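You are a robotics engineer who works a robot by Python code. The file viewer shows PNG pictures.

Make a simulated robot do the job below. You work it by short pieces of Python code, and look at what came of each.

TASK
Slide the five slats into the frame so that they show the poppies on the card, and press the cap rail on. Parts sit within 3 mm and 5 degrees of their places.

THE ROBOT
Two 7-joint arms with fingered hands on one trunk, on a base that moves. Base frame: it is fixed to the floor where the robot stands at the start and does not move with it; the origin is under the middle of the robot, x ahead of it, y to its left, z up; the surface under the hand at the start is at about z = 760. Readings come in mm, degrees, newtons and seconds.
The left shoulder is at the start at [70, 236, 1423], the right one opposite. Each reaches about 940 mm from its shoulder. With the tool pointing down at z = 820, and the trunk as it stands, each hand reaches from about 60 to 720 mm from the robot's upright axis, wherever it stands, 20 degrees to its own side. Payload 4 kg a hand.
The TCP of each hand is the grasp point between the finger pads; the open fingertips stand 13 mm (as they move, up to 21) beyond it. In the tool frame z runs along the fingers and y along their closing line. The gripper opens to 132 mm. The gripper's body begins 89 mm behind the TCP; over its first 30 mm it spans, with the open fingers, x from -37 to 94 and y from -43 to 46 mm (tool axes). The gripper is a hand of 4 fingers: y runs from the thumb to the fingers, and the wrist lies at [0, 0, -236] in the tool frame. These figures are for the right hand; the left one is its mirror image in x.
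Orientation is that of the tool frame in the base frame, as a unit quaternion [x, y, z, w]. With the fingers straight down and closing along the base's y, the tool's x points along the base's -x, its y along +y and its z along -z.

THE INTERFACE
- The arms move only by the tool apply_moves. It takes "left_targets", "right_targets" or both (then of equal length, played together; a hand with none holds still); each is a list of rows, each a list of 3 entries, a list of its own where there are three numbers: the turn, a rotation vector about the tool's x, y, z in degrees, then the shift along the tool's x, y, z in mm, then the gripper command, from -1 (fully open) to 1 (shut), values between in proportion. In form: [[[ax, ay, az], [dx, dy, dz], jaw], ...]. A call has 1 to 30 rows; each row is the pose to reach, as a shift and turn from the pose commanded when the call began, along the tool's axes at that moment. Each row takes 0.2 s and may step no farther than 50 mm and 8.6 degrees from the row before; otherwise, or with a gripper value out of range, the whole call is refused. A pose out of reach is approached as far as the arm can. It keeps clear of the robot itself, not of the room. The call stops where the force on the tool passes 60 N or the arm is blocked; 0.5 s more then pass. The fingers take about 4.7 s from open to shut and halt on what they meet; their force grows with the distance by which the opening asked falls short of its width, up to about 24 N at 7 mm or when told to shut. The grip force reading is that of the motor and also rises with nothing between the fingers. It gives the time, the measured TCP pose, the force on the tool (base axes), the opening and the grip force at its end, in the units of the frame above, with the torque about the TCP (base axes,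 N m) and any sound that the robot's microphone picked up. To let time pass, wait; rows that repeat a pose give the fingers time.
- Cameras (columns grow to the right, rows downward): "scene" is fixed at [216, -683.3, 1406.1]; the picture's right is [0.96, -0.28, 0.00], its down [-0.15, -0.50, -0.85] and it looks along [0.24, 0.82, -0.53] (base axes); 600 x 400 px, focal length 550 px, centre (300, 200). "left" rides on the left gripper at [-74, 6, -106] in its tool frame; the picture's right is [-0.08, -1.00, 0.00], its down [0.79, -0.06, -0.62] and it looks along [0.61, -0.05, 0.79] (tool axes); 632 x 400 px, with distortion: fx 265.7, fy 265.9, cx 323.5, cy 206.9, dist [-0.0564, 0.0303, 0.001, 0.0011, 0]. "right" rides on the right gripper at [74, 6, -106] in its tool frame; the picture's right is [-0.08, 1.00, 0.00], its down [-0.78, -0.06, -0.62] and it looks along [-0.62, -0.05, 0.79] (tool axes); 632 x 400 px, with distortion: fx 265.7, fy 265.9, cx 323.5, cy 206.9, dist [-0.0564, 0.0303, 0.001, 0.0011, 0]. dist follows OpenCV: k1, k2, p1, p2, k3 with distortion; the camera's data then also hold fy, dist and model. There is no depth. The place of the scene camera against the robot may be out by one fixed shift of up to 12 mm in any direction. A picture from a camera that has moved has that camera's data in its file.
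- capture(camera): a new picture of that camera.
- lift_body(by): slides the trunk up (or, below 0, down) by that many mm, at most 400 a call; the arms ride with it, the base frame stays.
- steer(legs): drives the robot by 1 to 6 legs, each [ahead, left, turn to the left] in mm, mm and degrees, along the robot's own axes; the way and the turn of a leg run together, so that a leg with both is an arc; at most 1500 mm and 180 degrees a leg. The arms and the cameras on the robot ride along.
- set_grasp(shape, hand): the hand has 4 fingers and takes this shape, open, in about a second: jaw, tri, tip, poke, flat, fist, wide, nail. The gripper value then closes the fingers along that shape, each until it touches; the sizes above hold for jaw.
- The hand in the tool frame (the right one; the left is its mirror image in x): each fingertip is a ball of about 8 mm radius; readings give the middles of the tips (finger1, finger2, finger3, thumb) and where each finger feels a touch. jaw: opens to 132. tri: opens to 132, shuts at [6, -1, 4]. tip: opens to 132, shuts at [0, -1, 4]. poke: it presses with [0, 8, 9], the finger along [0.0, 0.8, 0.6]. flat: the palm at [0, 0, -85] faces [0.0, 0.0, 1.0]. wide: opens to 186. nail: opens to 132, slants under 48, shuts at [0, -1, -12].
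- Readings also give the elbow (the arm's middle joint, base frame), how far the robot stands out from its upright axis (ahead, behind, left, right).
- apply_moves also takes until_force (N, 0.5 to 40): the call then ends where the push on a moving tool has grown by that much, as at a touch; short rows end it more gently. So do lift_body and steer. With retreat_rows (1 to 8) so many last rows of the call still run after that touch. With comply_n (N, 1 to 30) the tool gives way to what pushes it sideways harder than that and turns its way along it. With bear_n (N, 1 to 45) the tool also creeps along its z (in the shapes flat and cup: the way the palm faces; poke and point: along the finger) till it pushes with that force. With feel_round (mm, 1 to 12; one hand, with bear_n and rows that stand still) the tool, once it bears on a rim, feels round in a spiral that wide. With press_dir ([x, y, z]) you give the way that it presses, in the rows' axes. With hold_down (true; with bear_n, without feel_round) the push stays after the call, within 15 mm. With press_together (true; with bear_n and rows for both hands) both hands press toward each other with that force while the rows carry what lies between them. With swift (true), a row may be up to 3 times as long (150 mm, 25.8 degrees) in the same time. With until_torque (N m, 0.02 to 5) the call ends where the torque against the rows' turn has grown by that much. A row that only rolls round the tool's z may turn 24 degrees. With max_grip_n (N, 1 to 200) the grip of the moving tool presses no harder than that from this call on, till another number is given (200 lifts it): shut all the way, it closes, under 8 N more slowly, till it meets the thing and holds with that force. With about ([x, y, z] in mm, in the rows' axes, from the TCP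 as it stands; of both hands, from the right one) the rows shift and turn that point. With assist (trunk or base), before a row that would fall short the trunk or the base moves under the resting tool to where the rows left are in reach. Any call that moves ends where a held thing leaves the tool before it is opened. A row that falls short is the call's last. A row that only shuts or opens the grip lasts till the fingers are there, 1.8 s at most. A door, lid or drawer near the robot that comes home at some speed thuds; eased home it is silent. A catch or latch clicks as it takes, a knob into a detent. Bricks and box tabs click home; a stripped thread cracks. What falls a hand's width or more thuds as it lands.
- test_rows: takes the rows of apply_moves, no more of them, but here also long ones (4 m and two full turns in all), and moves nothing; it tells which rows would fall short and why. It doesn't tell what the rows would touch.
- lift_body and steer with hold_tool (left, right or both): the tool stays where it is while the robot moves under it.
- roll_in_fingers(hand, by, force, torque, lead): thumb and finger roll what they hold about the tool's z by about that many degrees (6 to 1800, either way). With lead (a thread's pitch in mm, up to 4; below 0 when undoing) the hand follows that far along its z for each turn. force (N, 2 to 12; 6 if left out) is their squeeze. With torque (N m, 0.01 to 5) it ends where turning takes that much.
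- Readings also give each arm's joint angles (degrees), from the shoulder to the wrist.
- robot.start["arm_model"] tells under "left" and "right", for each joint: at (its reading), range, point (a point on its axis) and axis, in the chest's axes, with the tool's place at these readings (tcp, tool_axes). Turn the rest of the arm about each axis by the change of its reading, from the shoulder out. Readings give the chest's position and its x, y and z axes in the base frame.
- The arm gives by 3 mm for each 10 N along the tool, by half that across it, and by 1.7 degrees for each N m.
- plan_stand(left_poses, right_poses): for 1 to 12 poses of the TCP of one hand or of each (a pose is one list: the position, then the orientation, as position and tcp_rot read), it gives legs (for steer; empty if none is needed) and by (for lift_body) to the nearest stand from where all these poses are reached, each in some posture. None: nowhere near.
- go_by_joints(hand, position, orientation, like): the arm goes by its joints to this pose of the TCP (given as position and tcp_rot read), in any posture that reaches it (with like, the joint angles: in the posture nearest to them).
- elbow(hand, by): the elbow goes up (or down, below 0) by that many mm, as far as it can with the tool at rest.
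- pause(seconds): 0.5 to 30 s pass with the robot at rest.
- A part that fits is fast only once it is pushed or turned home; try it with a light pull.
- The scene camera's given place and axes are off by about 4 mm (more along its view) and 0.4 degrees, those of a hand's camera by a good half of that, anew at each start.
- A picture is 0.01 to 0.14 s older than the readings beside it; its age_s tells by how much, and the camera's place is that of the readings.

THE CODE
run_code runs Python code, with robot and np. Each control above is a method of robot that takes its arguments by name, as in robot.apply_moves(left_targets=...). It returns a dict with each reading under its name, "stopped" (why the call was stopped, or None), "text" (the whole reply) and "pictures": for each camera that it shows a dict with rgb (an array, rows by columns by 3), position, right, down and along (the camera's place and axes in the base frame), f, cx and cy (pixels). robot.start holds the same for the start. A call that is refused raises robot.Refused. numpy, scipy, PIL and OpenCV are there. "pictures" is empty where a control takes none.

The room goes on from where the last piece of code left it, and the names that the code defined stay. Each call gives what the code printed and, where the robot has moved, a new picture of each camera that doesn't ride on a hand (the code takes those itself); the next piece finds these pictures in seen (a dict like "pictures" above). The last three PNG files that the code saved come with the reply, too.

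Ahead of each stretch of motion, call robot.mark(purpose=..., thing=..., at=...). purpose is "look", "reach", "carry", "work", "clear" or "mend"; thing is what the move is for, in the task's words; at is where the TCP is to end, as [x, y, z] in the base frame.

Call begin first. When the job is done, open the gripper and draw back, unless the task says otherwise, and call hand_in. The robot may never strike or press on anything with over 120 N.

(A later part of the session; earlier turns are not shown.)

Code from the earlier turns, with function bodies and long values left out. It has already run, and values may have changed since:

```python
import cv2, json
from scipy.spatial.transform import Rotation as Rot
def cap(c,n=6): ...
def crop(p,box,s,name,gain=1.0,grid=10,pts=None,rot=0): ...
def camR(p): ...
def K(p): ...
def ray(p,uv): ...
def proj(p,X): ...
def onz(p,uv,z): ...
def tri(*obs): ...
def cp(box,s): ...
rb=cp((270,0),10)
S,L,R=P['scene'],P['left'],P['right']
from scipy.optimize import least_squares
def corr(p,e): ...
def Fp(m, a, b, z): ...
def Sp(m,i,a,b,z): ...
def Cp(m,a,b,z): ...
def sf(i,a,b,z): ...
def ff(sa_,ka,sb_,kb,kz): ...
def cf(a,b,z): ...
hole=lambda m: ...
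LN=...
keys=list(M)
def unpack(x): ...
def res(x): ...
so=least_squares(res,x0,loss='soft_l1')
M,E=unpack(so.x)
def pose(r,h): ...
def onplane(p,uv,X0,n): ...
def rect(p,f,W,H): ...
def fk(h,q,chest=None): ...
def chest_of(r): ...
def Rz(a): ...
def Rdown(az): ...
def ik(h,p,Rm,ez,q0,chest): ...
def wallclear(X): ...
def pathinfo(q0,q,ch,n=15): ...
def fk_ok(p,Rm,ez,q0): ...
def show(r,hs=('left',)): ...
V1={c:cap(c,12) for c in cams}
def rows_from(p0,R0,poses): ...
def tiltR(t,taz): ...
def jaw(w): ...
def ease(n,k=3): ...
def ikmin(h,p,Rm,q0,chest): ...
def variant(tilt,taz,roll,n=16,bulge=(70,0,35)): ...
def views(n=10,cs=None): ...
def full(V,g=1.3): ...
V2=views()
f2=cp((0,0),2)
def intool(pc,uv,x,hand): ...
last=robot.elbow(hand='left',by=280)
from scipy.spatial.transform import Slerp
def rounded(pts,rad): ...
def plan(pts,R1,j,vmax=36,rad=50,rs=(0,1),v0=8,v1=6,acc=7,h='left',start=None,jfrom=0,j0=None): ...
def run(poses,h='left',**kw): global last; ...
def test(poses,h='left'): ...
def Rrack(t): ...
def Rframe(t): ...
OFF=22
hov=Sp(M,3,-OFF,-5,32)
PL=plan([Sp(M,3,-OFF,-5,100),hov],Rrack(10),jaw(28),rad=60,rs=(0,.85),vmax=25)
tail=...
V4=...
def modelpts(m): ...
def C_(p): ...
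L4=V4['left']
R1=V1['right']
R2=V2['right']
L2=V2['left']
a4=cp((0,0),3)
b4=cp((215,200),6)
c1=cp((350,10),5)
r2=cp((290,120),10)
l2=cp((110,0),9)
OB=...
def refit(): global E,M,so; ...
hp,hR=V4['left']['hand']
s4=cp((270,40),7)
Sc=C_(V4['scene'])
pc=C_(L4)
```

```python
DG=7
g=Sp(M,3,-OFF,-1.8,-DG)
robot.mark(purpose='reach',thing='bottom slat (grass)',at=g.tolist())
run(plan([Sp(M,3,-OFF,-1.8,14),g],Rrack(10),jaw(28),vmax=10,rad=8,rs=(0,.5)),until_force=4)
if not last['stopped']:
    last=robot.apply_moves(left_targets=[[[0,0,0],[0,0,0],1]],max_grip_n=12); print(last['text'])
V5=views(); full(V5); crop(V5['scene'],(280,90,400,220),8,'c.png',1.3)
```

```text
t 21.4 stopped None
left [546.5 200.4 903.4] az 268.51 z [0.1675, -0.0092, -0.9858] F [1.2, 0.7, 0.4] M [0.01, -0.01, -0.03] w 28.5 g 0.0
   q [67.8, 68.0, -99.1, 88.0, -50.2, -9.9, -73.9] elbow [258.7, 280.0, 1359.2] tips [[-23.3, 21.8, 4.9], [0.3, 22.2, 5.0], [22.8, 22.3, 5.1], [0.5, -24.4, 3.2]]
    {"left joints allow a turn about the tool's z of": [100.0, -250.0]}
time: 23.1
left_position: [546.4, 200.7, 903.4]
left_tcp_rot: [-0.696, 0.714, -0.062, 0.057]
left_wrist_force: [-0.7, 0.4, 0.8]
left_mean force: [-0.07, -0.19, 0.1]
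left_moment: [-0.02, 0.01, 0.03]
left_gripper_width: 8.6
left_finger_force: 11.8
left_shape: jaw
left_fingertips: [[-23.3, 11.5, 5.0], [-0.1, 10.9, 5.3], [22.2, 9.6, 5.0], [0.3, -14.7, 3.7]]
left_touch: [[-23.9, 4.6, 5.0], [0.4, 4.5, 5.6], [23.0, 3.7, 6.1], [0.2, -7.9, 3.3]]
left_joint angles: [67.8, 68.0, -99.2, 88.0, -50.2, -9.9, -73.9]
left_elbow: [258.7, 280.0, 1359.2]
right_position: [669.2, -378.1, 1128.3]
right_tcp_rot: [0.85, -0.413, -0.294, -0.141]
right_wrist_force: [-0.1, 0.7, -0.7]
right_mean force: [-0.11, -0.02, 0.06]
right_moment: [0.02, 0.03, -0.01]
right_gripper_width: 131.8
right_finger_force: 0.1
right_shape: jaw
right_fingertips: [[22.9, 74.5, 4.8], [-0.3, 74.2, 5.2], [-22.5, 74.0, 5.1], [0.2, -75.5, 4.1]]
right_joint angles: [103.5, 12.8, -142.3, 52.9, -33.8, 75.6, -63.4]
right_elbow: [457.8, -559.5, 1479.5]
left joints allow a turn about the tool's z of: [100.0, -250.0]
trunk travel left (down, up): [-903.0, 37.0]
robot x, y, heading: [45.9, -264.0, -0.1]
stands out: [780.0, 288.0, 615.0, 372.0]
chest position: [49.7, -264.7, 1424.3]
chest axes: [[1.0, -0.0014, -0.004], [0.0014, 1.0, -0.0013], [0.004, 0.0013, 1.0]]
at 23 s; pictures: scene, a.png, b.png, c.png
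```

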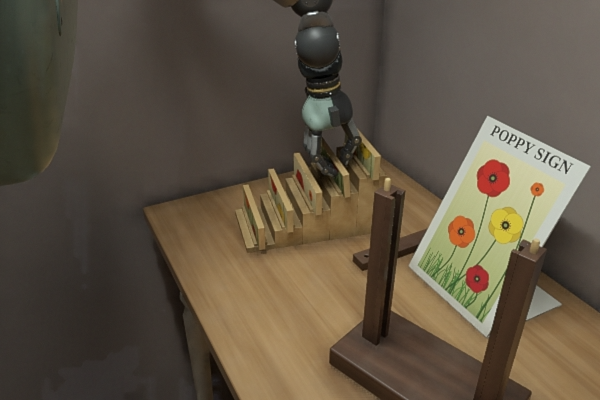

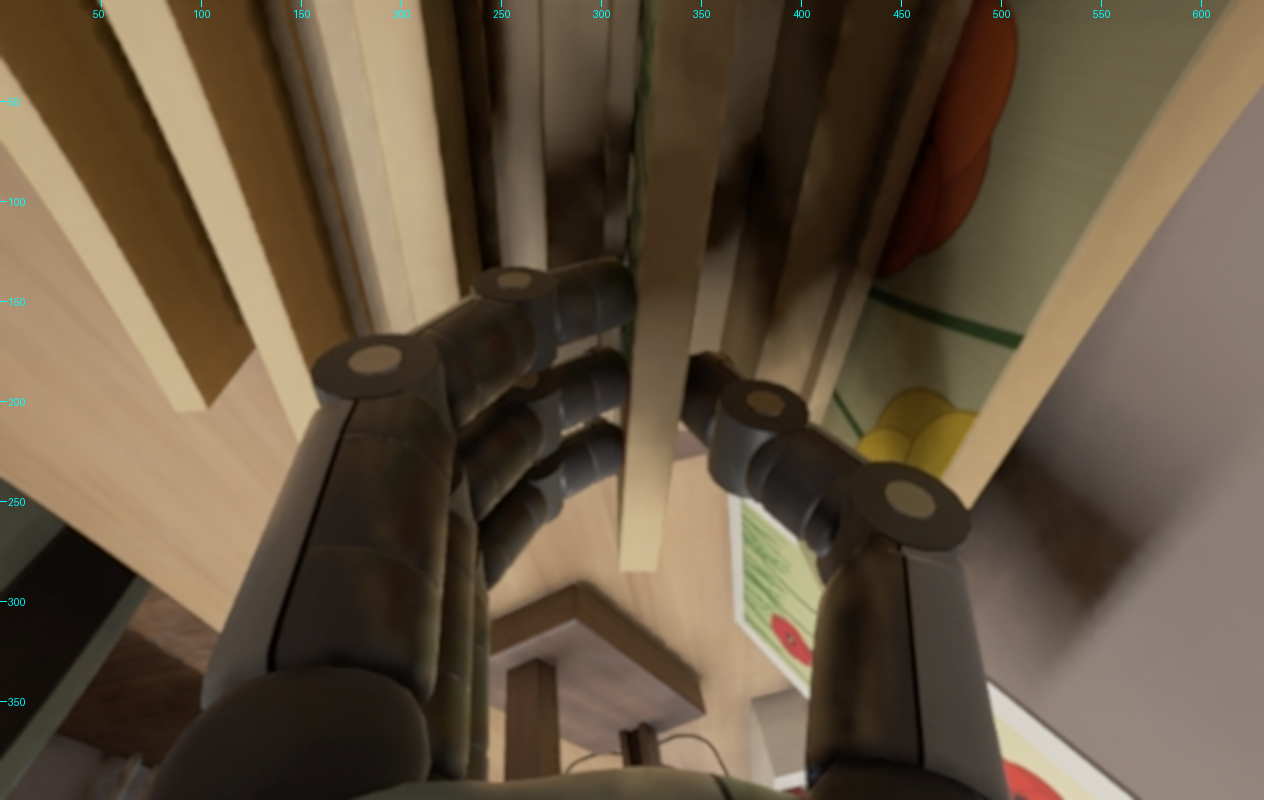

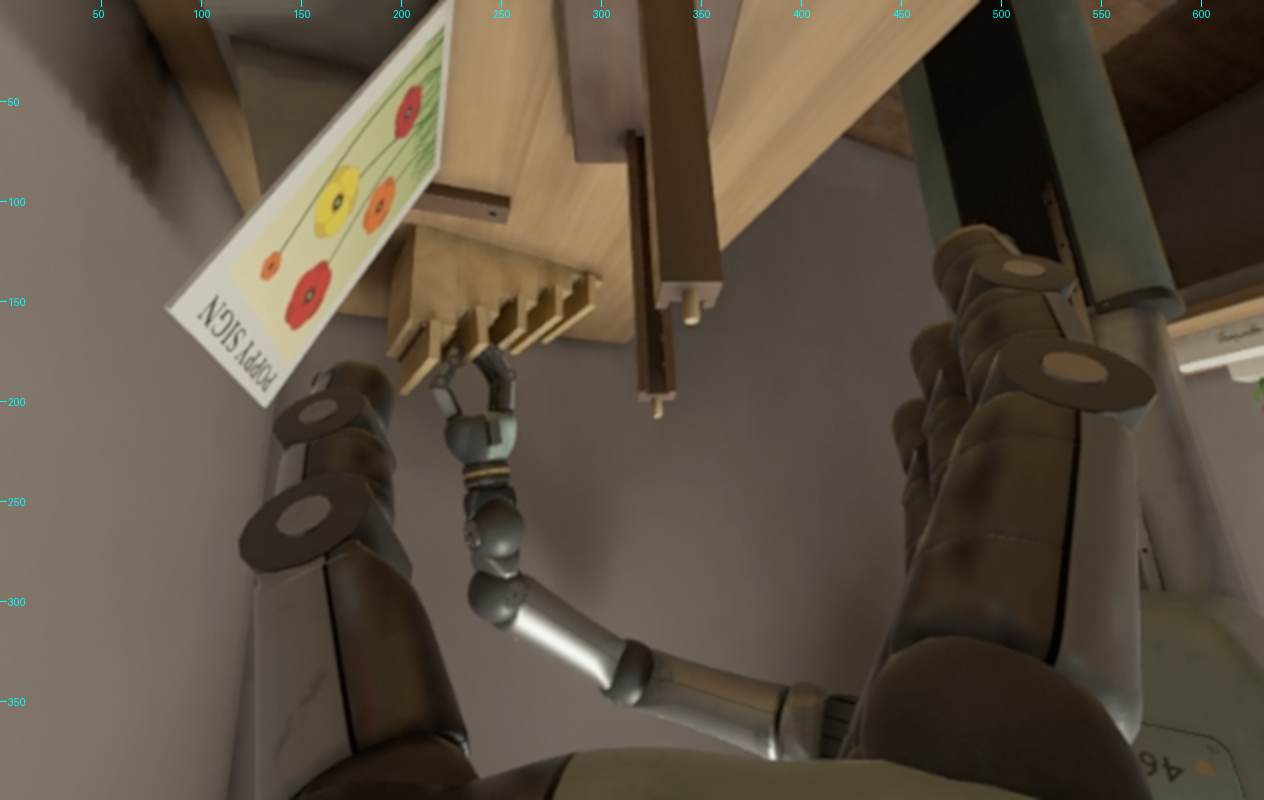

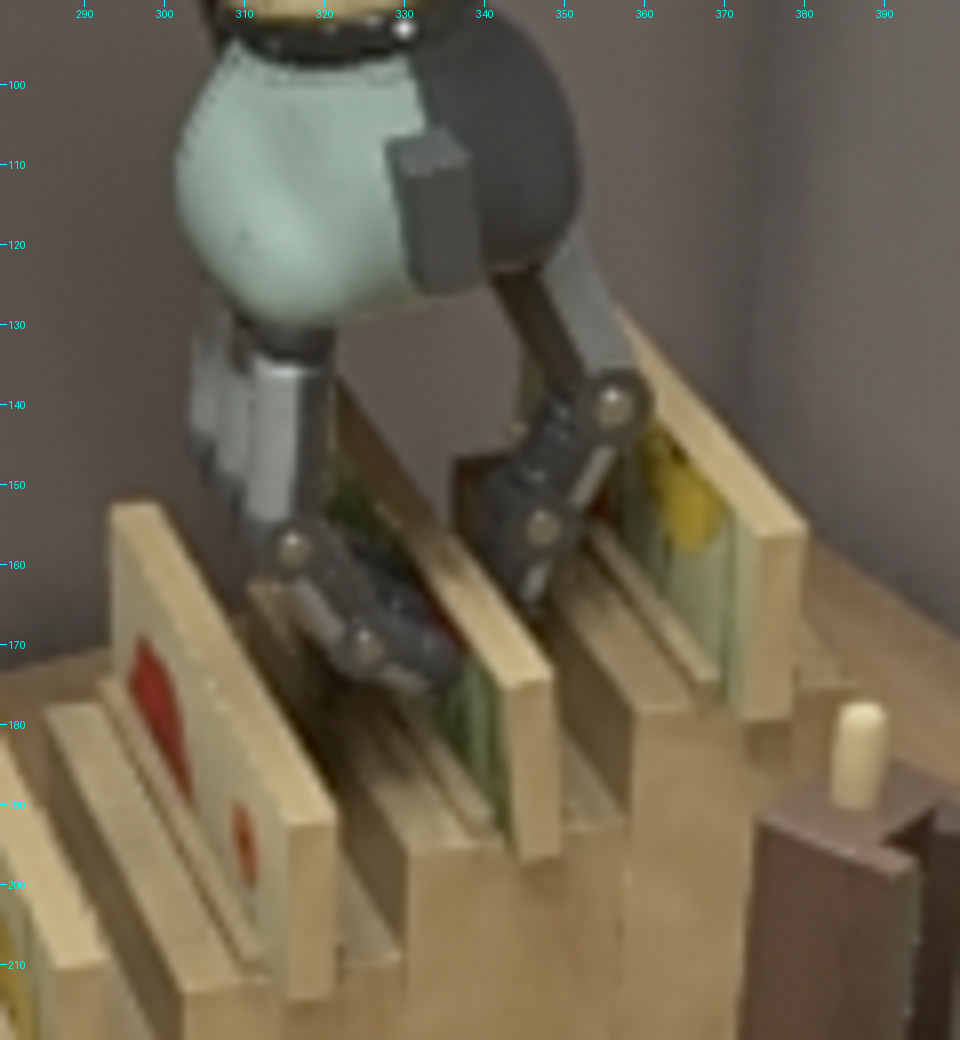

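```python
p0,_=pose(last,'left')
hv=Fp(M,-OFF,-2,1100)
PL=plan([p0+[-8,0,125],np.array([545,20,1130.]),hv+[0,0,30],hv],Rframe(1.5),1,rad=[70,100,30],rs=(.12,.88),v0=6,vmax=38)
if test(PL):
    robot.mark(purpose='carry',thing='bottom slat (grass)',at=hv.tolist())
    run(PL); print(last.get('left_touch')); V6=views(); crop(V6['left'],(0,0,632,400),2,'a.png',1.4,grid=50)
    crop(V6['right'],(280,120,400,330),6,'b.png',1.4,rot=180); crop(V6['scene'],(350,0,600,290),4,'c.png',1.4)
```

```text
21 every row is in reach
t 28.3 stopped None
left [ 549.3 -240.5 1098.3] az 300.76 z [0.0322, 0.0162, -0.9993] F [-0.6, 0.2, -0.3] M [-0.05, 0.05, -0.02] w 8.6 g 11.6
   q [106.3, 11.6, -113.3, 98.8, -68.8, 10.8, 27.1] elbow [450.9, 9.4, 1508.9] tips [[-23.2, 10.2, 4.6], [-0.1, 10.9, 5.3], [22.2, 9.6, 5.0], [0.3, -14.7, 3.7]]
    {'left_touch': [[-23.1, 3.8, 5.3], [0.8, 4.1, 5.3], [23.3, 3.9, 5.3], [-0.3, -7.9, 3.2]], "left joints allow a turn about the tool's z of": [210.0, -150.0]}
[[-23.1, 3.8, 5.3], [0.8, 4.1, 5.3], [23.3, 3.9, 5.3], [-0.3, -7.9, 3.2]]
at 28 s; pictures: scene, a.png, b.png, c.png
```

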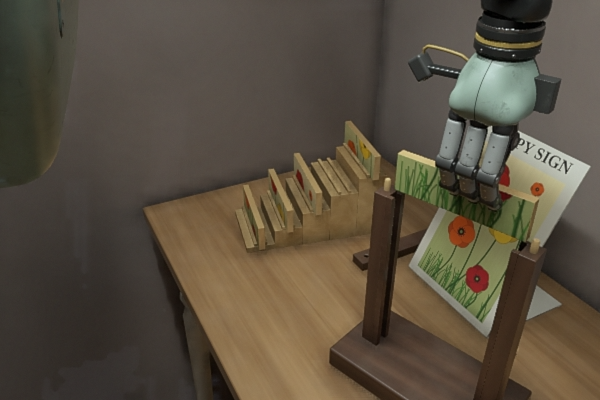

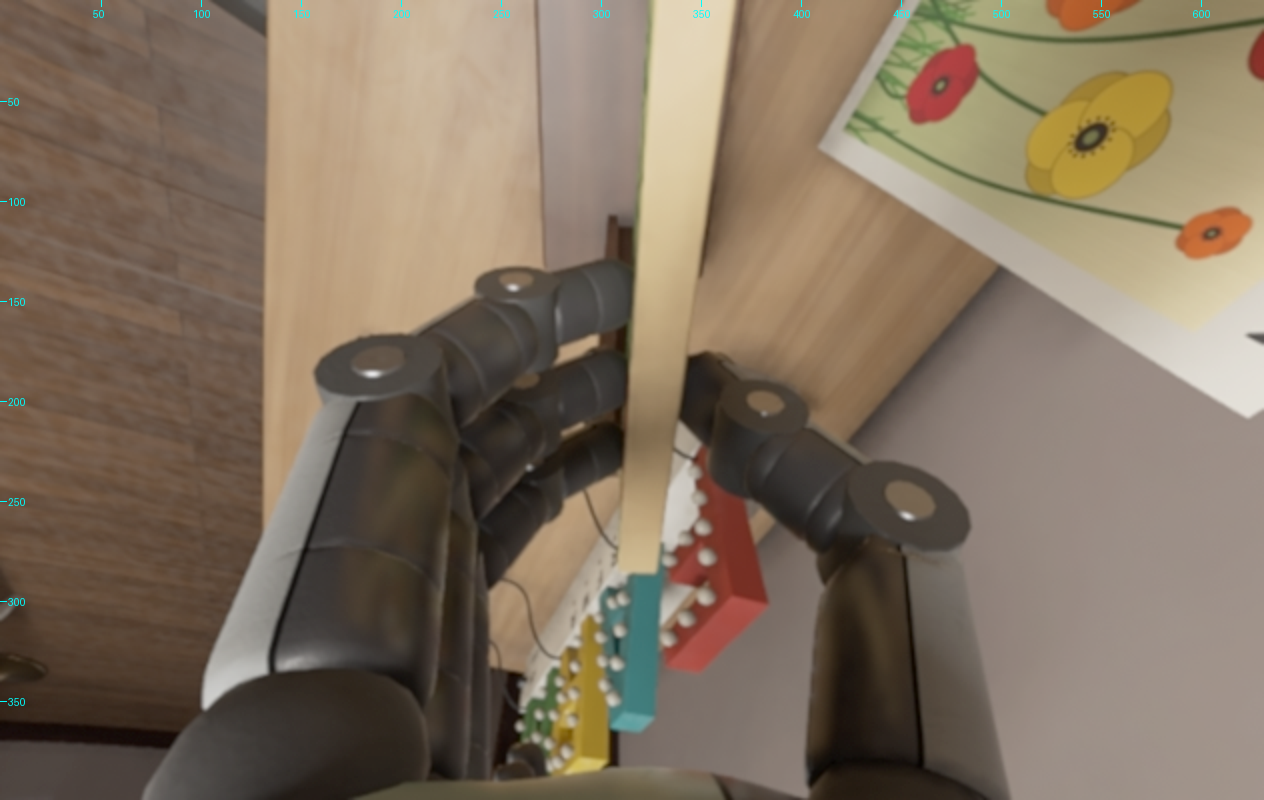

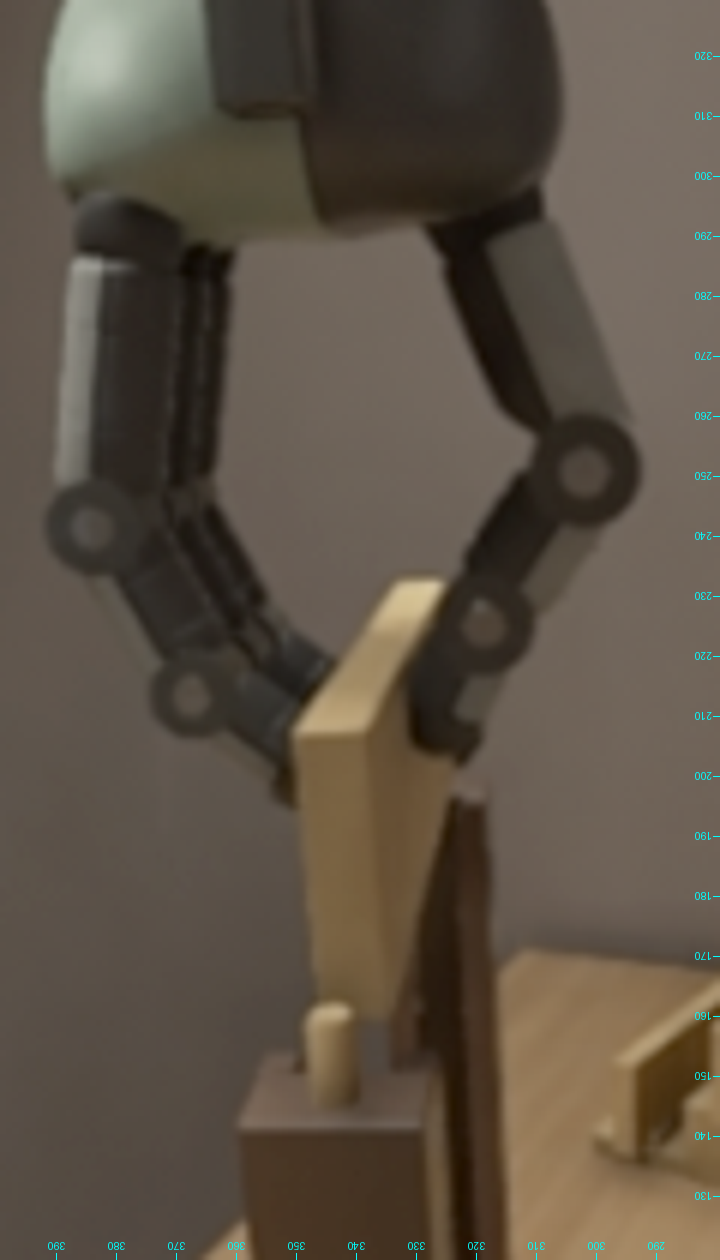

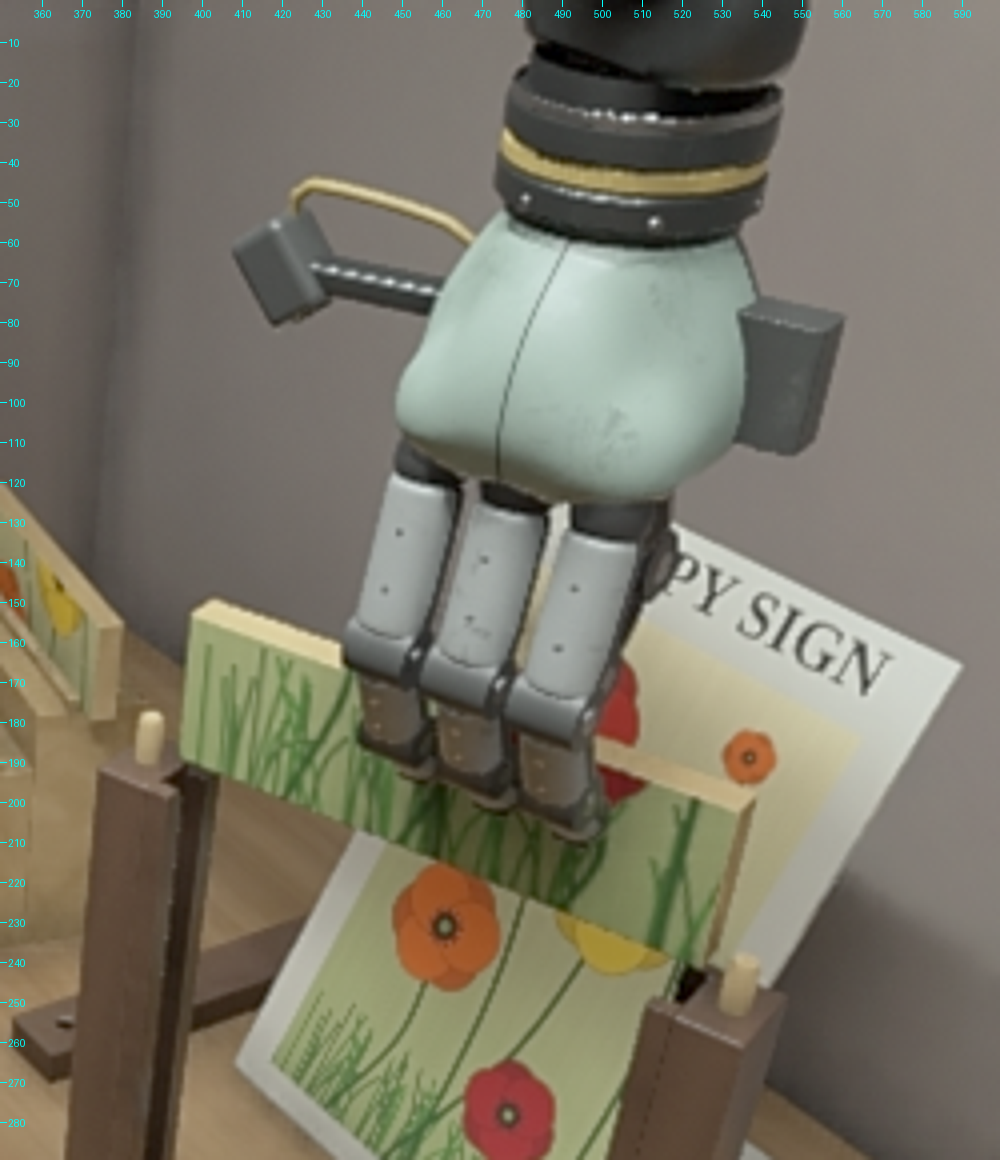

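```python
from scipy.ndimage import map_coordinates, gaussian_filter1d
def Fax():
    t=np.radians(M['fa']); return np.array([[np.cos(t),np.sin(t),0],[np.sin(t),-np.cos(t),0],[0,0,1.]]).T   # a(left), b(back), z
def toF(X): return (np.array(X)-[M['fx'],M['fy'],0])@Fax()
def lin(p):
    if 'lin' not in p: p['lin']=(p['rgb']/255.)**2.2
    return p['lin']
def findedge(p,pc,A,B,t0,t1,nseg,rng):
    out=[]; im=lin(p); offs=np.arange(-rng-2,rng+2.01,.2)
    for k in range(nseg):
        ts=np.linspace(t0+(t1-t0)*k/nseg,t0+(t1-t0)*(k+1)/nseg,9)
        uv=proj(pc,A+np.outer(ts,B-A)); d=uv[-1]-uv[0]; d/=np.linalg.norm(d); n=np.array([-d[1],d[0]])
        G=uv[:,None,:]+offs[None,:,None]*n
        if G[...,0].min()<0 or G[...,1].min()<0 or G[...,0].max()>im.shape[1]-1 or G[...,1].max()>im.shape[0]-1: continue
        pr=np.stack([map_coordinates(im[...,c],[G[...,1],G[...,0]],order=1) for c in range(3)],-1)
        gr=np.linalg.norm(gaussian_filter1d(pr,3,axis=1,order=1),axis=2).mean(0)
        w=gr*np.exp(-.5*(offs/rng)**2); pk=[i for i in range(10,len(offs)-10) if gr[i]>=gr[i-1] and gr[i]>gr[i+1]]
        if not pk: continue
        i=max(pk,key=lambda i:w[i]); o=offs[i]+.2*.5*(gr[i-1]-gr[i+1])/(gr[i-1]-2*gr[i]+gr[i+1])
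        out.append(uv[4]+o*n)
    return out
def boxpt(x,c):  # x: a,b,z(centre), lean(top toward back), pitch(left end up), yaw(left end back), L,T,H ; c signs
    l,pi,ya=np.radians(x[3:6]); v=np.array(c)*x[6:9]/2
    v=Rot.from_rotvec([-l,-pi,ya]).apply(v)+x[:3]
    return Fax()@v+[M['fx'],M['fy'],0]
SE={'scene':[((1,-1,-1),(1,-1,1),.25,.9,3),((-1,-1,-1),(-1,-1,1),.15,.85,3),((-1,1,-1),(-1,1,1),.15,.85,3),((1,-1,-1),(-1,-1,-1),.04,.3,3),((1,-1,-1),(-1,-1,-1),.45,.56,1),((1,-1,-1),(-1,-1,-1),.77,.92,2),((1,1,1),(-1,1,1),.03,.22,2),((1,-1,1),(1,1,1),.25,.75,1),((1,-1,1),(-1,-1,1),.03,.25,2)],
    'right':[((-1,-1,-1),(-1,-1,1),.2,.7,3),((-1,1,-1),(-1,1,1),.2,.9,3),((-1,-1,1),(-1,1,1),.25,.75,1),((1,-1,1),(1,1,1),.3,.7,1),((1,-1,1),(-1,-1,1),.08,.45,2),((1,1,-1),(-1,1,-1),.3,.9,3)],
    'left':[((1,-1,1),(-1,-1,1),.22,.98,6),((1,1,1),(-1,1,1),.22,.7,5),((-1,-1,1),(-1,1,1),.35,.8,1)]}
def fitbox(V,x0,SE=SE,dimsd=(.7,.3,.5),rngs=(4,2.5,1.8),free=None):
    x=np.array(x0,float); pcs={c:C_(V[c]) for c in V}
    for rng in rngs:
        ob=[(c,e,uv) for c in SE if c in V for e in SE[c] for uv in findedge(V[c],pcs[c],boxpt(x,e[0]),boxpt(x,e[1]),e[2],e[3],e[4],rng*(1.6 if c=='left' else 1))]
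        rays=[ray(pcs[c],uv) for c,e,uv in ob]
        def f(x):
            r=[]
            for (c,e,uv),(o,d) in zip(ob,rays):
                A,B=boxpt(x,e[0]),boxpt(x,e[1]); n=np.cross(B-A,d); r.append((A-o)@n/np.linalg.norm(n)/(.5 if c=='left' else .3))
            return np.r_[r,(x[6:9]-np.array(x0[6:9]))/dimsd]
        s=least_squares(f,x,loss='soft_l1'); x=s.x
    print('fit a %.2f b %.2f z %.2f lean %.2f pitch %.2f yaw %.2f L %.1f T %.1f H %.1f'%tuple(x),'rms',np.std(s.fun).round(2),'n',len(ob))
    return x,ob,s.fun
hp,hR=pose(last,'left'); print('tcp in frame',toF(hp))
x6,ob,fun=fitbox(V6,[toF(hp)[0]+22,toF(hp)[1]+2.5,hp[2]-17,0,0,0,164,11.8,49])
print([(c,round(r,1)) for (c,e,uv),r in zip(ob,fun.tolist())])
crop(V6['scene'],(365,135,555,270),7,'a.png',1.3,pts=[uv for c,e,uv in ob if c=='scene'])
crop(V6['right'],(305,130,370,240),9,'b.png',1.3,pts=[uv for c,e,uv in ob if c=='right']+list(proj(C_(V6['right']),modelpts(M)[50:])))
crop(V6['scene'],(400,30,570,125),8,'c.png',1.5)
print(toF(onplane(C_(V6['left']),f2(608,216),np.array([0,0,M['zb']]),np.array([0,0,1.]))))
```

```text
tcp in frame [ -24.21   -0.77 1098.3 ]
fit a -2.27 b 0.54 z 1080.40 lean -1.94 pitch -0.37 yaw -0.35 L 164.2 T 11.6 H 49.3 rms 0.85 n 45
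[('scene', -0.2), ('scene', 0.1), ('scene', 0.1), ('scene', 0.7), ('scene', -1.6), ('scene', 0.4), ('scene', -0.1), ('scene', 0.1), ('scene', 0.1), ('scene', -0.2), ('scene', -0.9), ('scene', -0.6), ('scene', 0.5), ('scene', 0.9), ('scene', 0.8), ('scene', -0.1), ('scene', -0.1), ('scene', -0.0), ('scene', 1.6), ('scene', 1.7), ('right', -0.2), ('right', 0.2), ('right', 0.9), ('right', -0.8), ('right', -0.1), ('right', 0.3), ('right', -1.8), ('right', -3.7), ('right', -0.5), ('right', -0.5), ('right', -0.1), ('right', 0.5), ('right', -0.6), ('left', 0.1), ('left', 0.0), ('left', -0.1), ('left', -0.1), ('left', -0.5), ('left', -0.1), ('left', -0.0), ('left', 0.0), ('left', 0.5), ('left', 0.5), ('left', -0.3), ('left', 1.4)]
[-78.3  -16.73 794.6 ]
at 28 s; pictures: a.png, b.png, c.png
```

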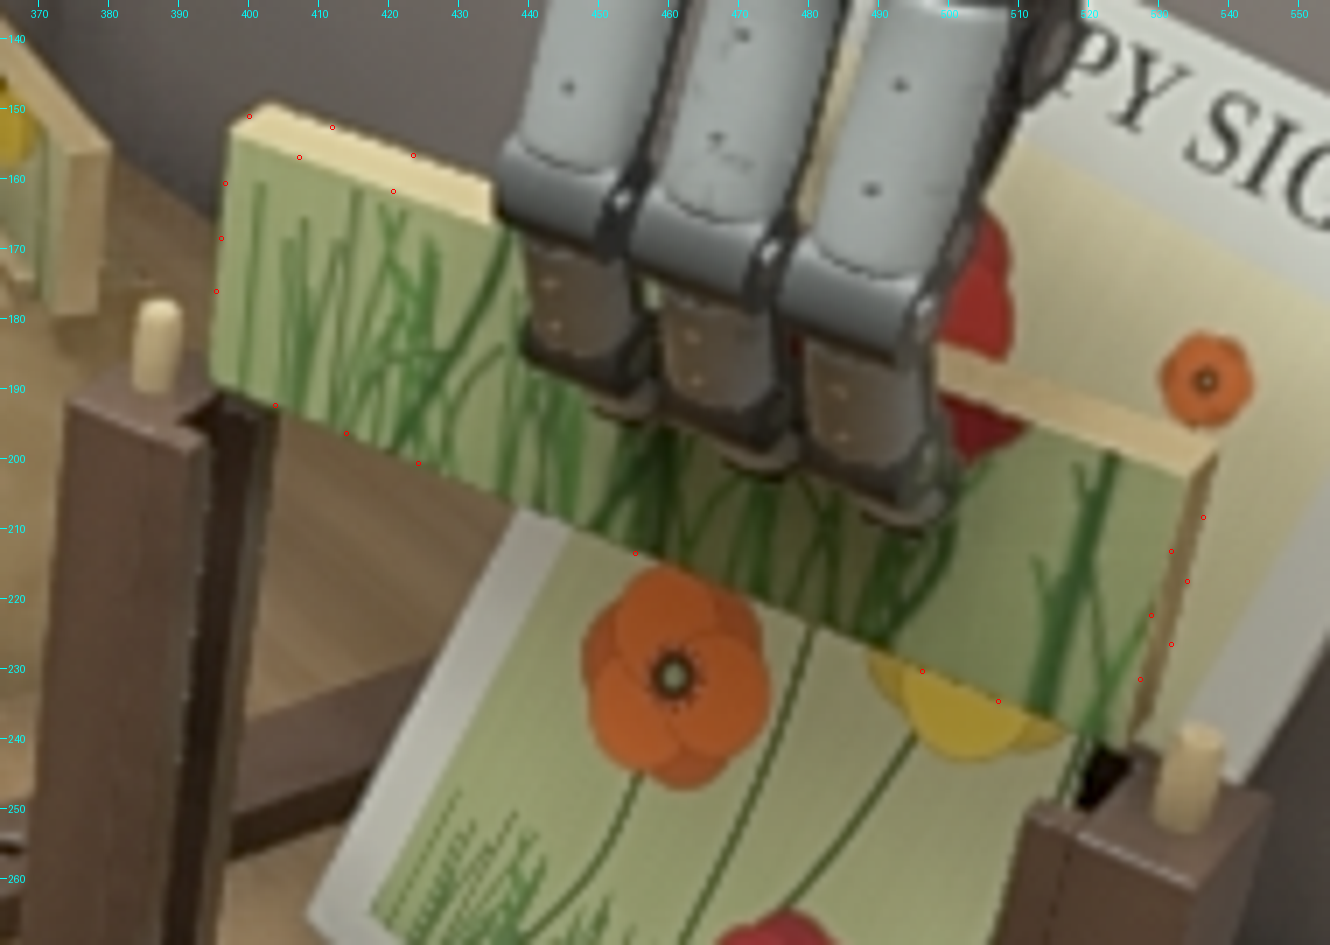

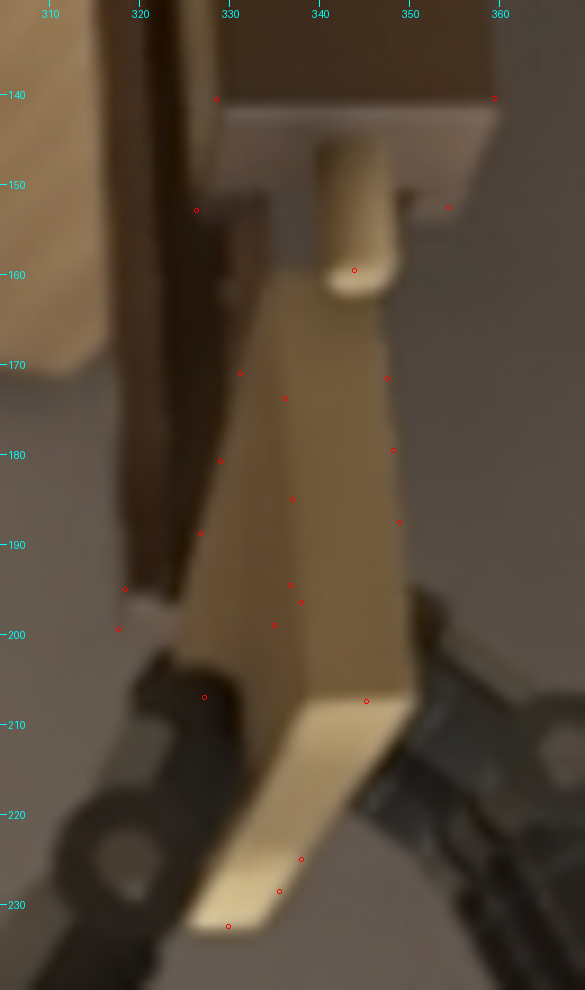

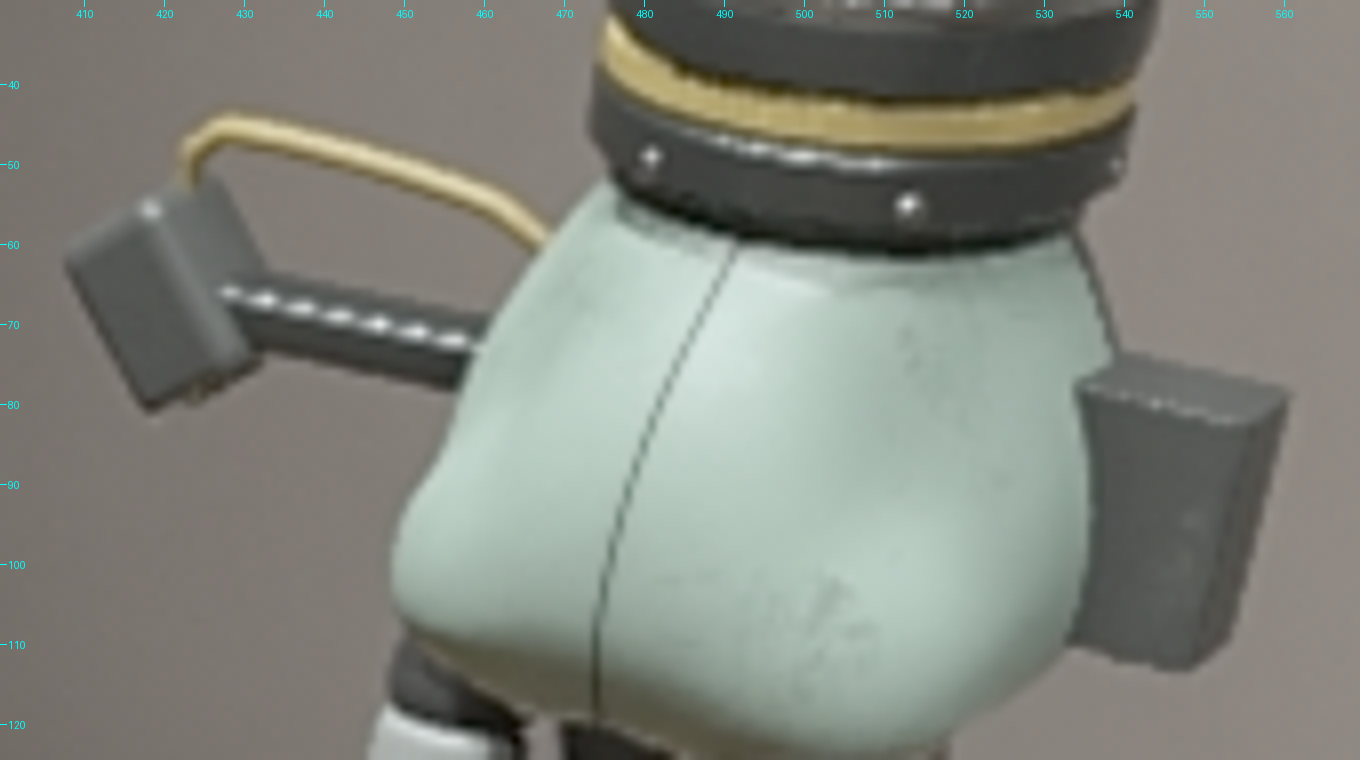

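```python
s6=cp((400,30),8); r6=cp((280,120),6); Sc=C_(V6['scene']); Rc=C_(V6['right'])
for n,us,ur in [('box bf',(1192,672),(503,1148)),('box bb',(1232,642),(415,1152))]:
    X,e=tri((Sc,s6(*us)),(Rc,r6(*ur))); print(n,toF(X),(X-hp)@hR,e)
for n,us,ys in [('cam outer front',(64,262),(12,15,18)),('cam bottom front',(148,417),(12,15,18)),('lens',(198,396),(6,)),('box top front',(1241,425),(6,8))]:
    for y in ys:
        X=onplane(Sc,s6(*us),hp+hR[:,1]*y,hR[:,1]); print(n,y,toF(X),(X-hp)@hR)
# groove widths from the first right-camera picture
Rc0=C_(R)
for n,uv in [('lip top front in',(243,595)),('lip top back in',(432,872)),('gb1',(300,410)),('gb2',(592,858))]: print(n,toF(onz(Rc0,rb(*uv),M['zt'])))
for dz in (5,10): print('below chamfer',toF(onz(Rc0,rb(270,618),M['zt']-dz)),toF(onz(Rc0,rb(415,830),M['zt']-dz)))
```

```text
box bf [ -77.53  -11.1  1200.7 ] [  53.58    6.64 -102.57] [0.1, 0.1]
box bb [ -77.02    2.12 1200.4 ] [  53.07   -6.56 -101.79] [0.1, 0.1]
cam outer front 12 [  73.07  -17.06 1216.88] [ -96.97   12.   -119.34]
cam outer front 15 [  71.2   -20.1  1217.99] [ -95.1    15.   -120.55]
cam outer front 18 [  69.32  -23.14 1219.1 ] [ -93.22   18.   -121.76]
cam bottom front 12 [  58.19  -16.42 1199.24] [ -82.14   12.   -101.65]
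cam bottom front 15 [  56.41  -19.47 1200.46] [ -80.36   15.   -102.97]
cam bottom front 18 [  54.63  -22.51 1201.67] [ -78.57   18.   -104.29]
lens 6 [  54.59  -10.5  1201.47] [ -78.54    6.   -103.65]
box top front 6 [ -76.12  -11.5  1229.81] [  52.25    6.   -131.68]
box top front 8 [ -76.75  -13.53 1230.49] [  52.88    8.   -132.42]
lip top front in [  76.51   -9.14 1045.91]
lip top back in [  76.32    9.38 1045.91]
gb1 [  84.91  -14.53 1045.91]
gb2 [  84.72   14.33 1045.91]
below chamfer [  76.19   -6.91 1040.91] [  76.09    7.65 1040.91]
below chamfer [  75.36   -6.53 1035.91] [  75.25    8.44 1035.91]
at 28 s; pictures: none, as the robot has not moved
```

```python
def Rf(t=0,dy=0,pitch=0): return tiltR(pitch,M['fa'])@tiltR(t,M['fa']-90)@Rdown(M['fa']+180+dy)
def inF():
    hp,hR=pose(last,'left'); print('TCP',toF(hp),'box',toF(hp+hR@[53.3,0,-117]),'cam',toF(hp+hR@[-94,6,-121]),'touch',last.get('left_touch'),last.get('sound'))
Ri=Rf(0,-.3)
tg=Fp(M,-21.5,-.7,1072)
robot.mark(purpose='carry',thing='bottom slat (grass)',at=Fp(M,-21.3,-.7,837).tolist())
run(plan([Fp(M,-21.5,-.7,1092),tg],Ri,1,vmax=5,v0=3,v1=5,rad=3,rs=(0,.3)),until_force=3); inF()
V7=views(6); hp,hR=pose(last,'left')
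crop(V7['scene'],(350,30,600,300),4,'a.png',1.4); crop(V7['right'],(280,110,400,320),5,'b.png',1.4,rot=180)
```

```text
t 29.9 stopped None
left [ 546.1 -238.8 1070.4] az 300.67 z [-0.0062, 0.0012, -1.0] F [0.8, -0.6, -0.5] M [-0.01, -0.03, 0.0] w 8.7 g 12.1
   q [103.8, 11.7, -115.5, 97.4, -65.9, 10.6, 25.7] elbow [455.1, 13.1, 1495.3] tips [[-23.2, 10.2, 4.6], [-0.1, 10.9, 5.3], [22.2, 9.6, 5.0], [0.3, -14.7, 3.7]]
    {'left_touch': [[-23.4, 3.1, 4.4], [-0.7, 3.9, 4.8], [23.9, 3.9, 4.5], [-0.1, -8.8, 3.0]], "left joints allow a turn about the tool's z of": [210.0, -150.0]}
TCP [ -21.11   -2.65 1070.4 ] box [ -74.9    -2.19 1187.17] cam [  72.39   -7.93 1191.82] touch [[-23.4, 3.1, 4.4], [-0.7, 3.9, 4.8], [23.9, 3.9, 4.5], [-0.1, -8.8, 3.0]] None
at 30 s; pictures: scene, a.png, b.png
```

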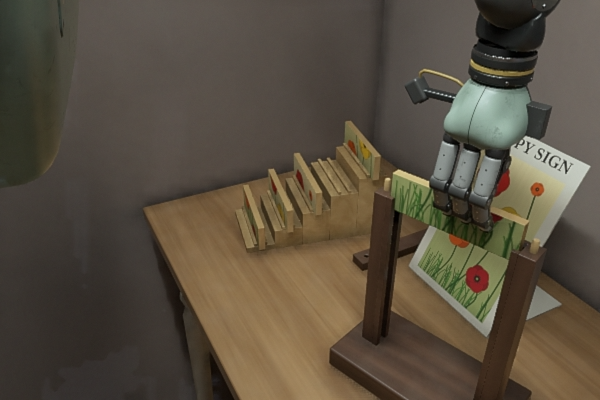

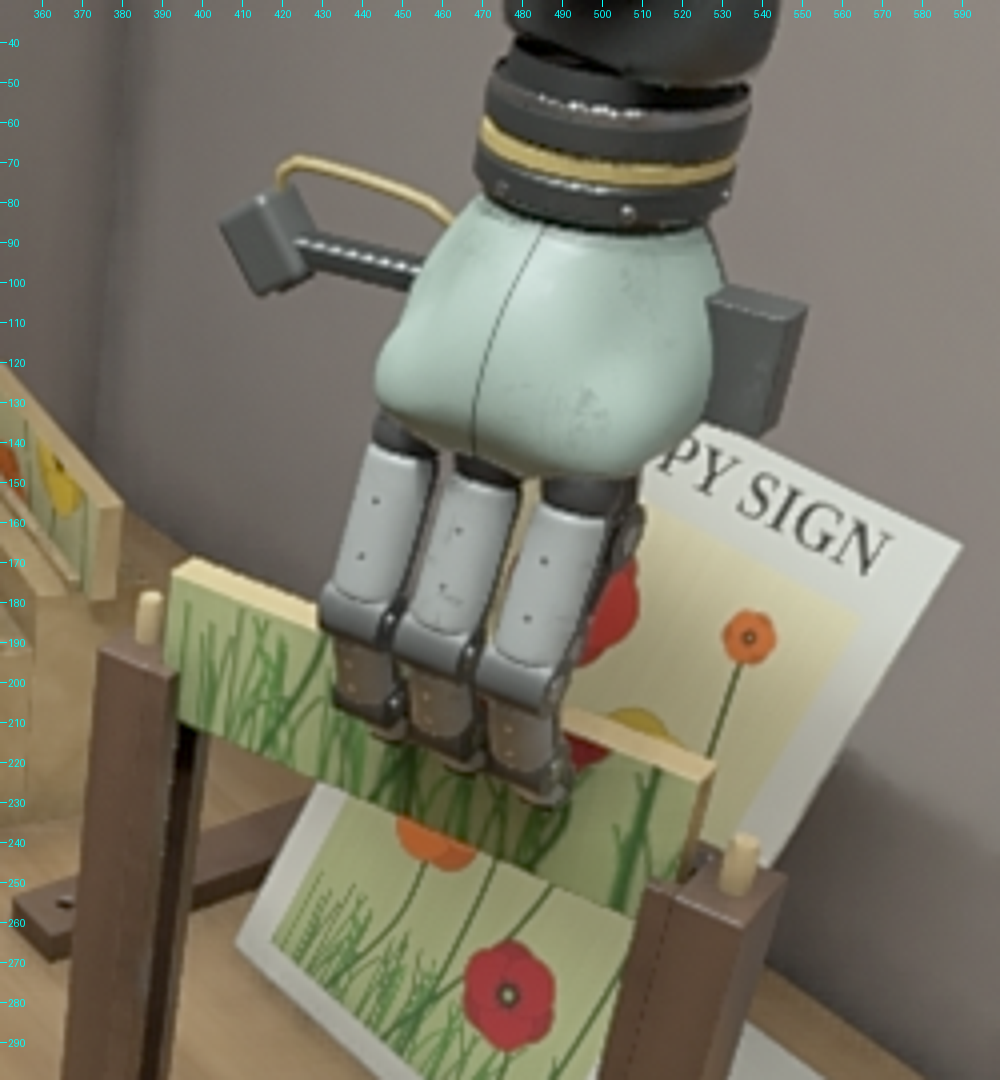

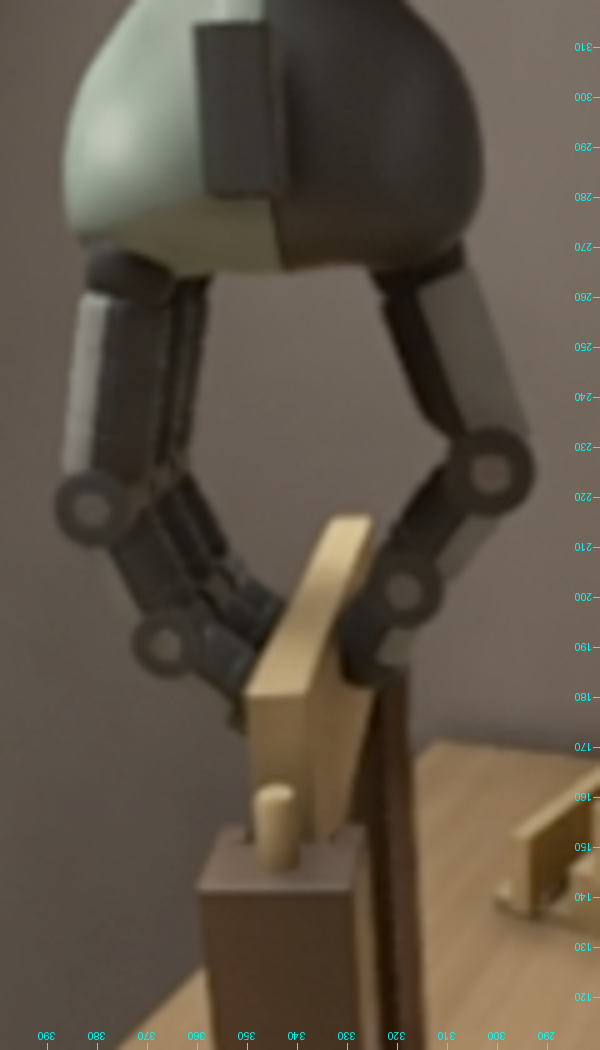

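```python
run(plan([Fp(M,-21.2,-.9,1050),Fp(M,-21.2,-.9,952)],Rf(0,-.2),1,vmax=12,v0=6,v1=8,rad=5,rs=(0,.3)),until_force=3); inF()
V8=views(6)
crop(V8['scene'],(340,100,600,400),4,'a.png',1.4); crop(V8['right'],(260,60,420,320),4,'b.png',1.4,rot=180)
```

```text
t 34.0 stopped stopped in row 9 (left hand): the force on the tool changed by as much as was asked; the commanded pose now lies on the row's line, as far along as the tool got
left [ 547.9 -238.4  990.5] az 300.77 z [0.0017, -0.001, -1.0] F [-0.6, -0.7, -1.7] M [0.01, 0.01, -0.01] w 8.3 g 12.3
   q [95.2, 9.7, -119.5, 91.8, -61.1, 3.9, 22.7] elbow [460.2, 0.1, 1441.6] tips [[-23.2, 10.2, 4.6], [-0.1, 10.9, 5.3], [22.2, 9.6, 5.0], [0.4, -13.7, 3.1]]
    {'left_touch': [[-23.1, 4.2, 4.8], [0.0, 3.6, 4.8], [22.7, 4.0, 4.3], [0.6, -8.1, 3.5]], "left joints allow a turn about the tool's z of": [210.0, -160.0], 'stopped in row 9 (left hand)': "the force on the tool changed by as much as was asked; the commanded pose now lies on the row's line, as far along as the tool got"}
TCP [-21.69  -0.9  990.5 ] box [ -74.78   -1.01 1107.59] cam [  72.52   -7.03 1111.33] touch [[-23.1, 4.2, 4.8], [0.0, 3.6, 4.8], [22.7, 4.0, 4.3], [0.6, -8.1, 3.5]] None
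at 34 s; pictures: scene, a.png, b.png
```

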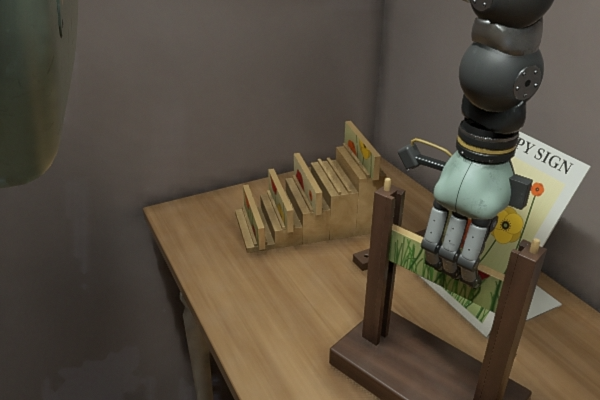

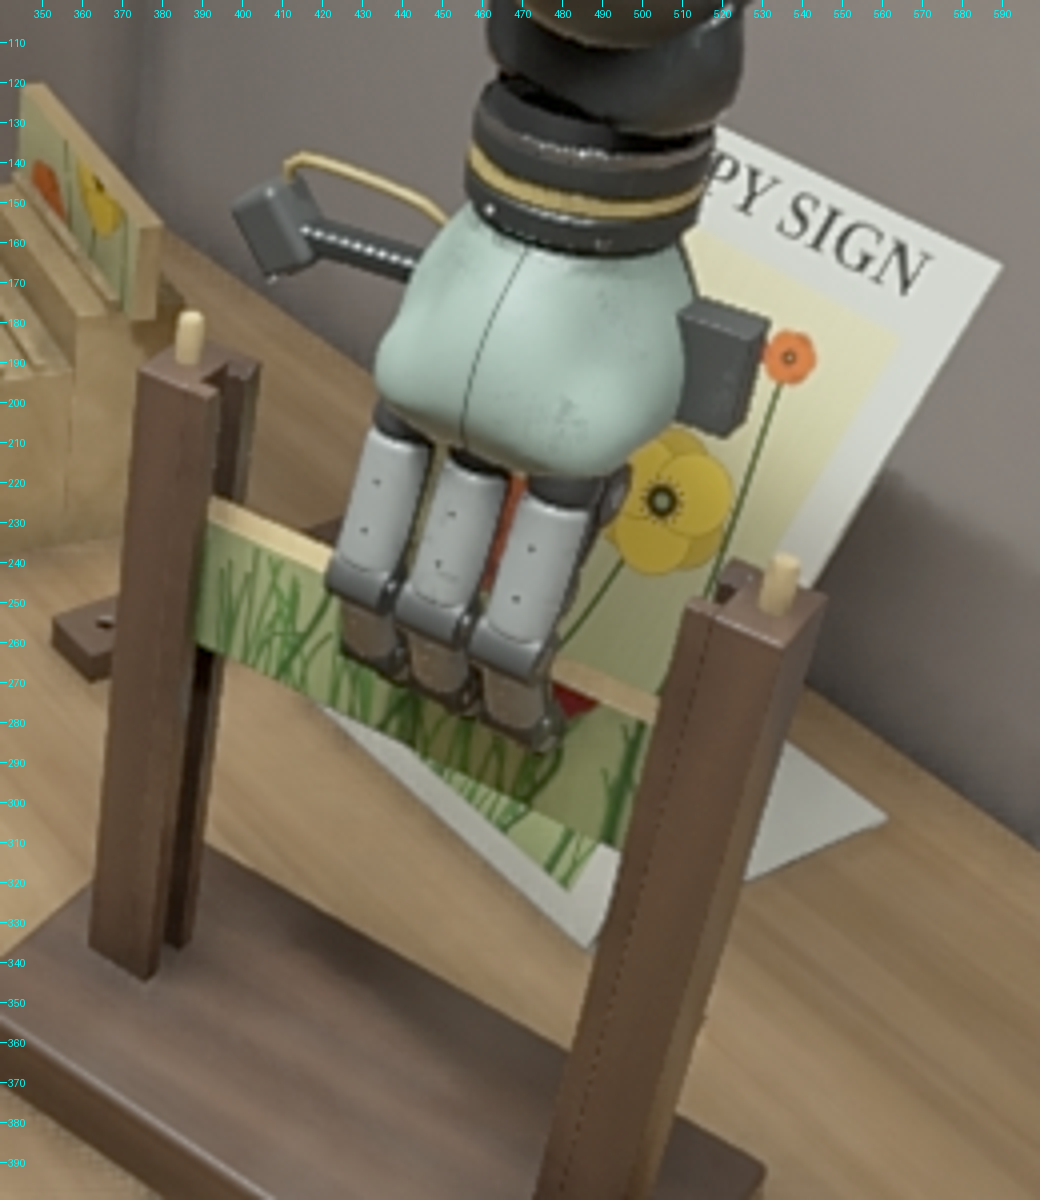

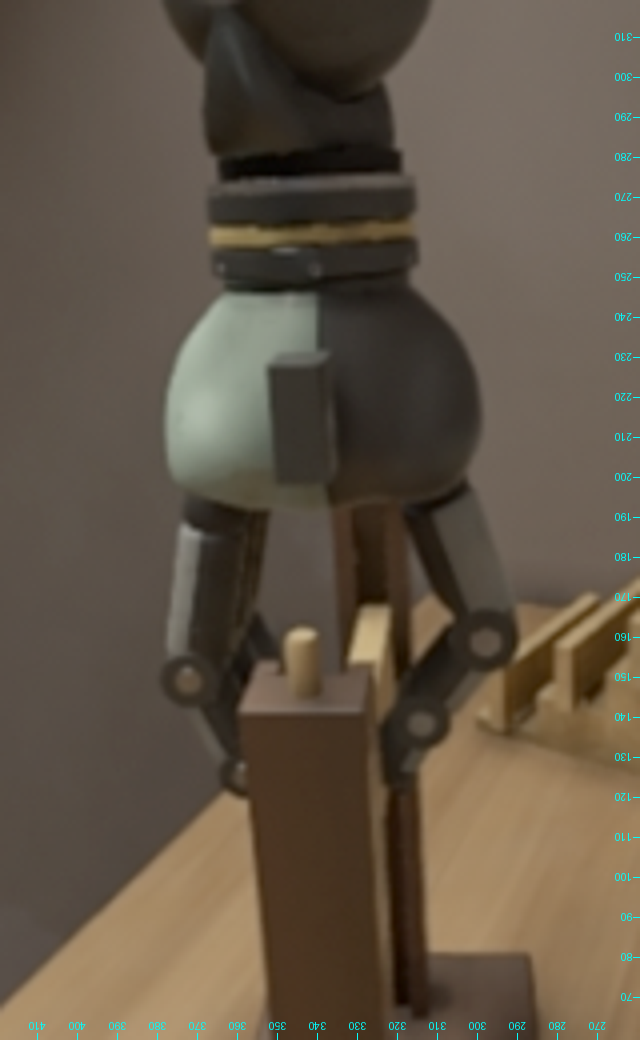

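```python
def shift(pa,pb,box):
    x0,y0,x1,y1=box
    a=cv2.cvtColor(pa['rgb'],cv2.COLOR_RGB2GRAY).astype(np.float32); b=cv2.cvtColor(pb['rgb'],cv2.COLOR_RGB2GRAY).astype(np.float32)
    W=np.float32([[1,0,x0],[0,1,y0]])
    try: cc,W=cv2.findTransformECC(a[y0:y1,x0:x1].copy(),b,W,cv2.MOTION_TRANSLATION,(3,100,1e-5),None,1)
    except Exception as e: return None
    return (W[:,2]-[x0,y0]).round(2),round(cc,3)
def framecheck(V): print('frame shift px',shift(S,V['scene'],(324,325,385,370)),shift(S,V['scene'],(510,372,540,399)),shift(S,V['scene'],(522,236,548,266)))
framecheck(V8)
def inhand(V,z=-6.7):
    p=V['left']; pc=C_(p); hp,hR=p['hand']; T=lambda v:hp+hR@np.array(v,float); out=[]
    for A,B,n in [((-68,4,z),(58,4,z),4),((-68,-7.6,z),(10,-7.6,z),3),((60,2,z),(60,-6,z),1)]:
        out.append(np.array([((onplane(pc,uv,T((0,0,z)),hR[:,2])-hp)@hR)[:2] for uv in findedge(p,pc,T(A),T(B),0,1,n,5)]))
    print('in hand: front y',out[0][:,1],'back y',out[1][:,1],'end x',out[2][:,0]); return out
for V in (V6,V7,V8): inhand(V)
print([robot.capture(camera='scene').get('left_wrist_force') for i in range(3)])
crop(V8['left'],(200,0,450,400),3,'a.png',1.4,grid=20)
```

```text
frame shift px (array([-0.01, -0.05]), 0.999) (array([0.04, 0.04]), 0.971) (array([ 0.11, -0.1 ]), 0.964)
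in hand: front y [5.33 5.08 4.77 4.64] back y [-6.32 -6.26 -6.71] end x [61.83]
in hand: front y [4.15 4.02 3.84 3.89] back y [-7.41 -7.38 -7.42] end x [60.98]
in hand: front y [4.37 4.39 4.39 4.52] back y [-7.34 -7.3  -7.47] end x [61.61]
[None, None, None]
at 34 s; pictures: a.png
```

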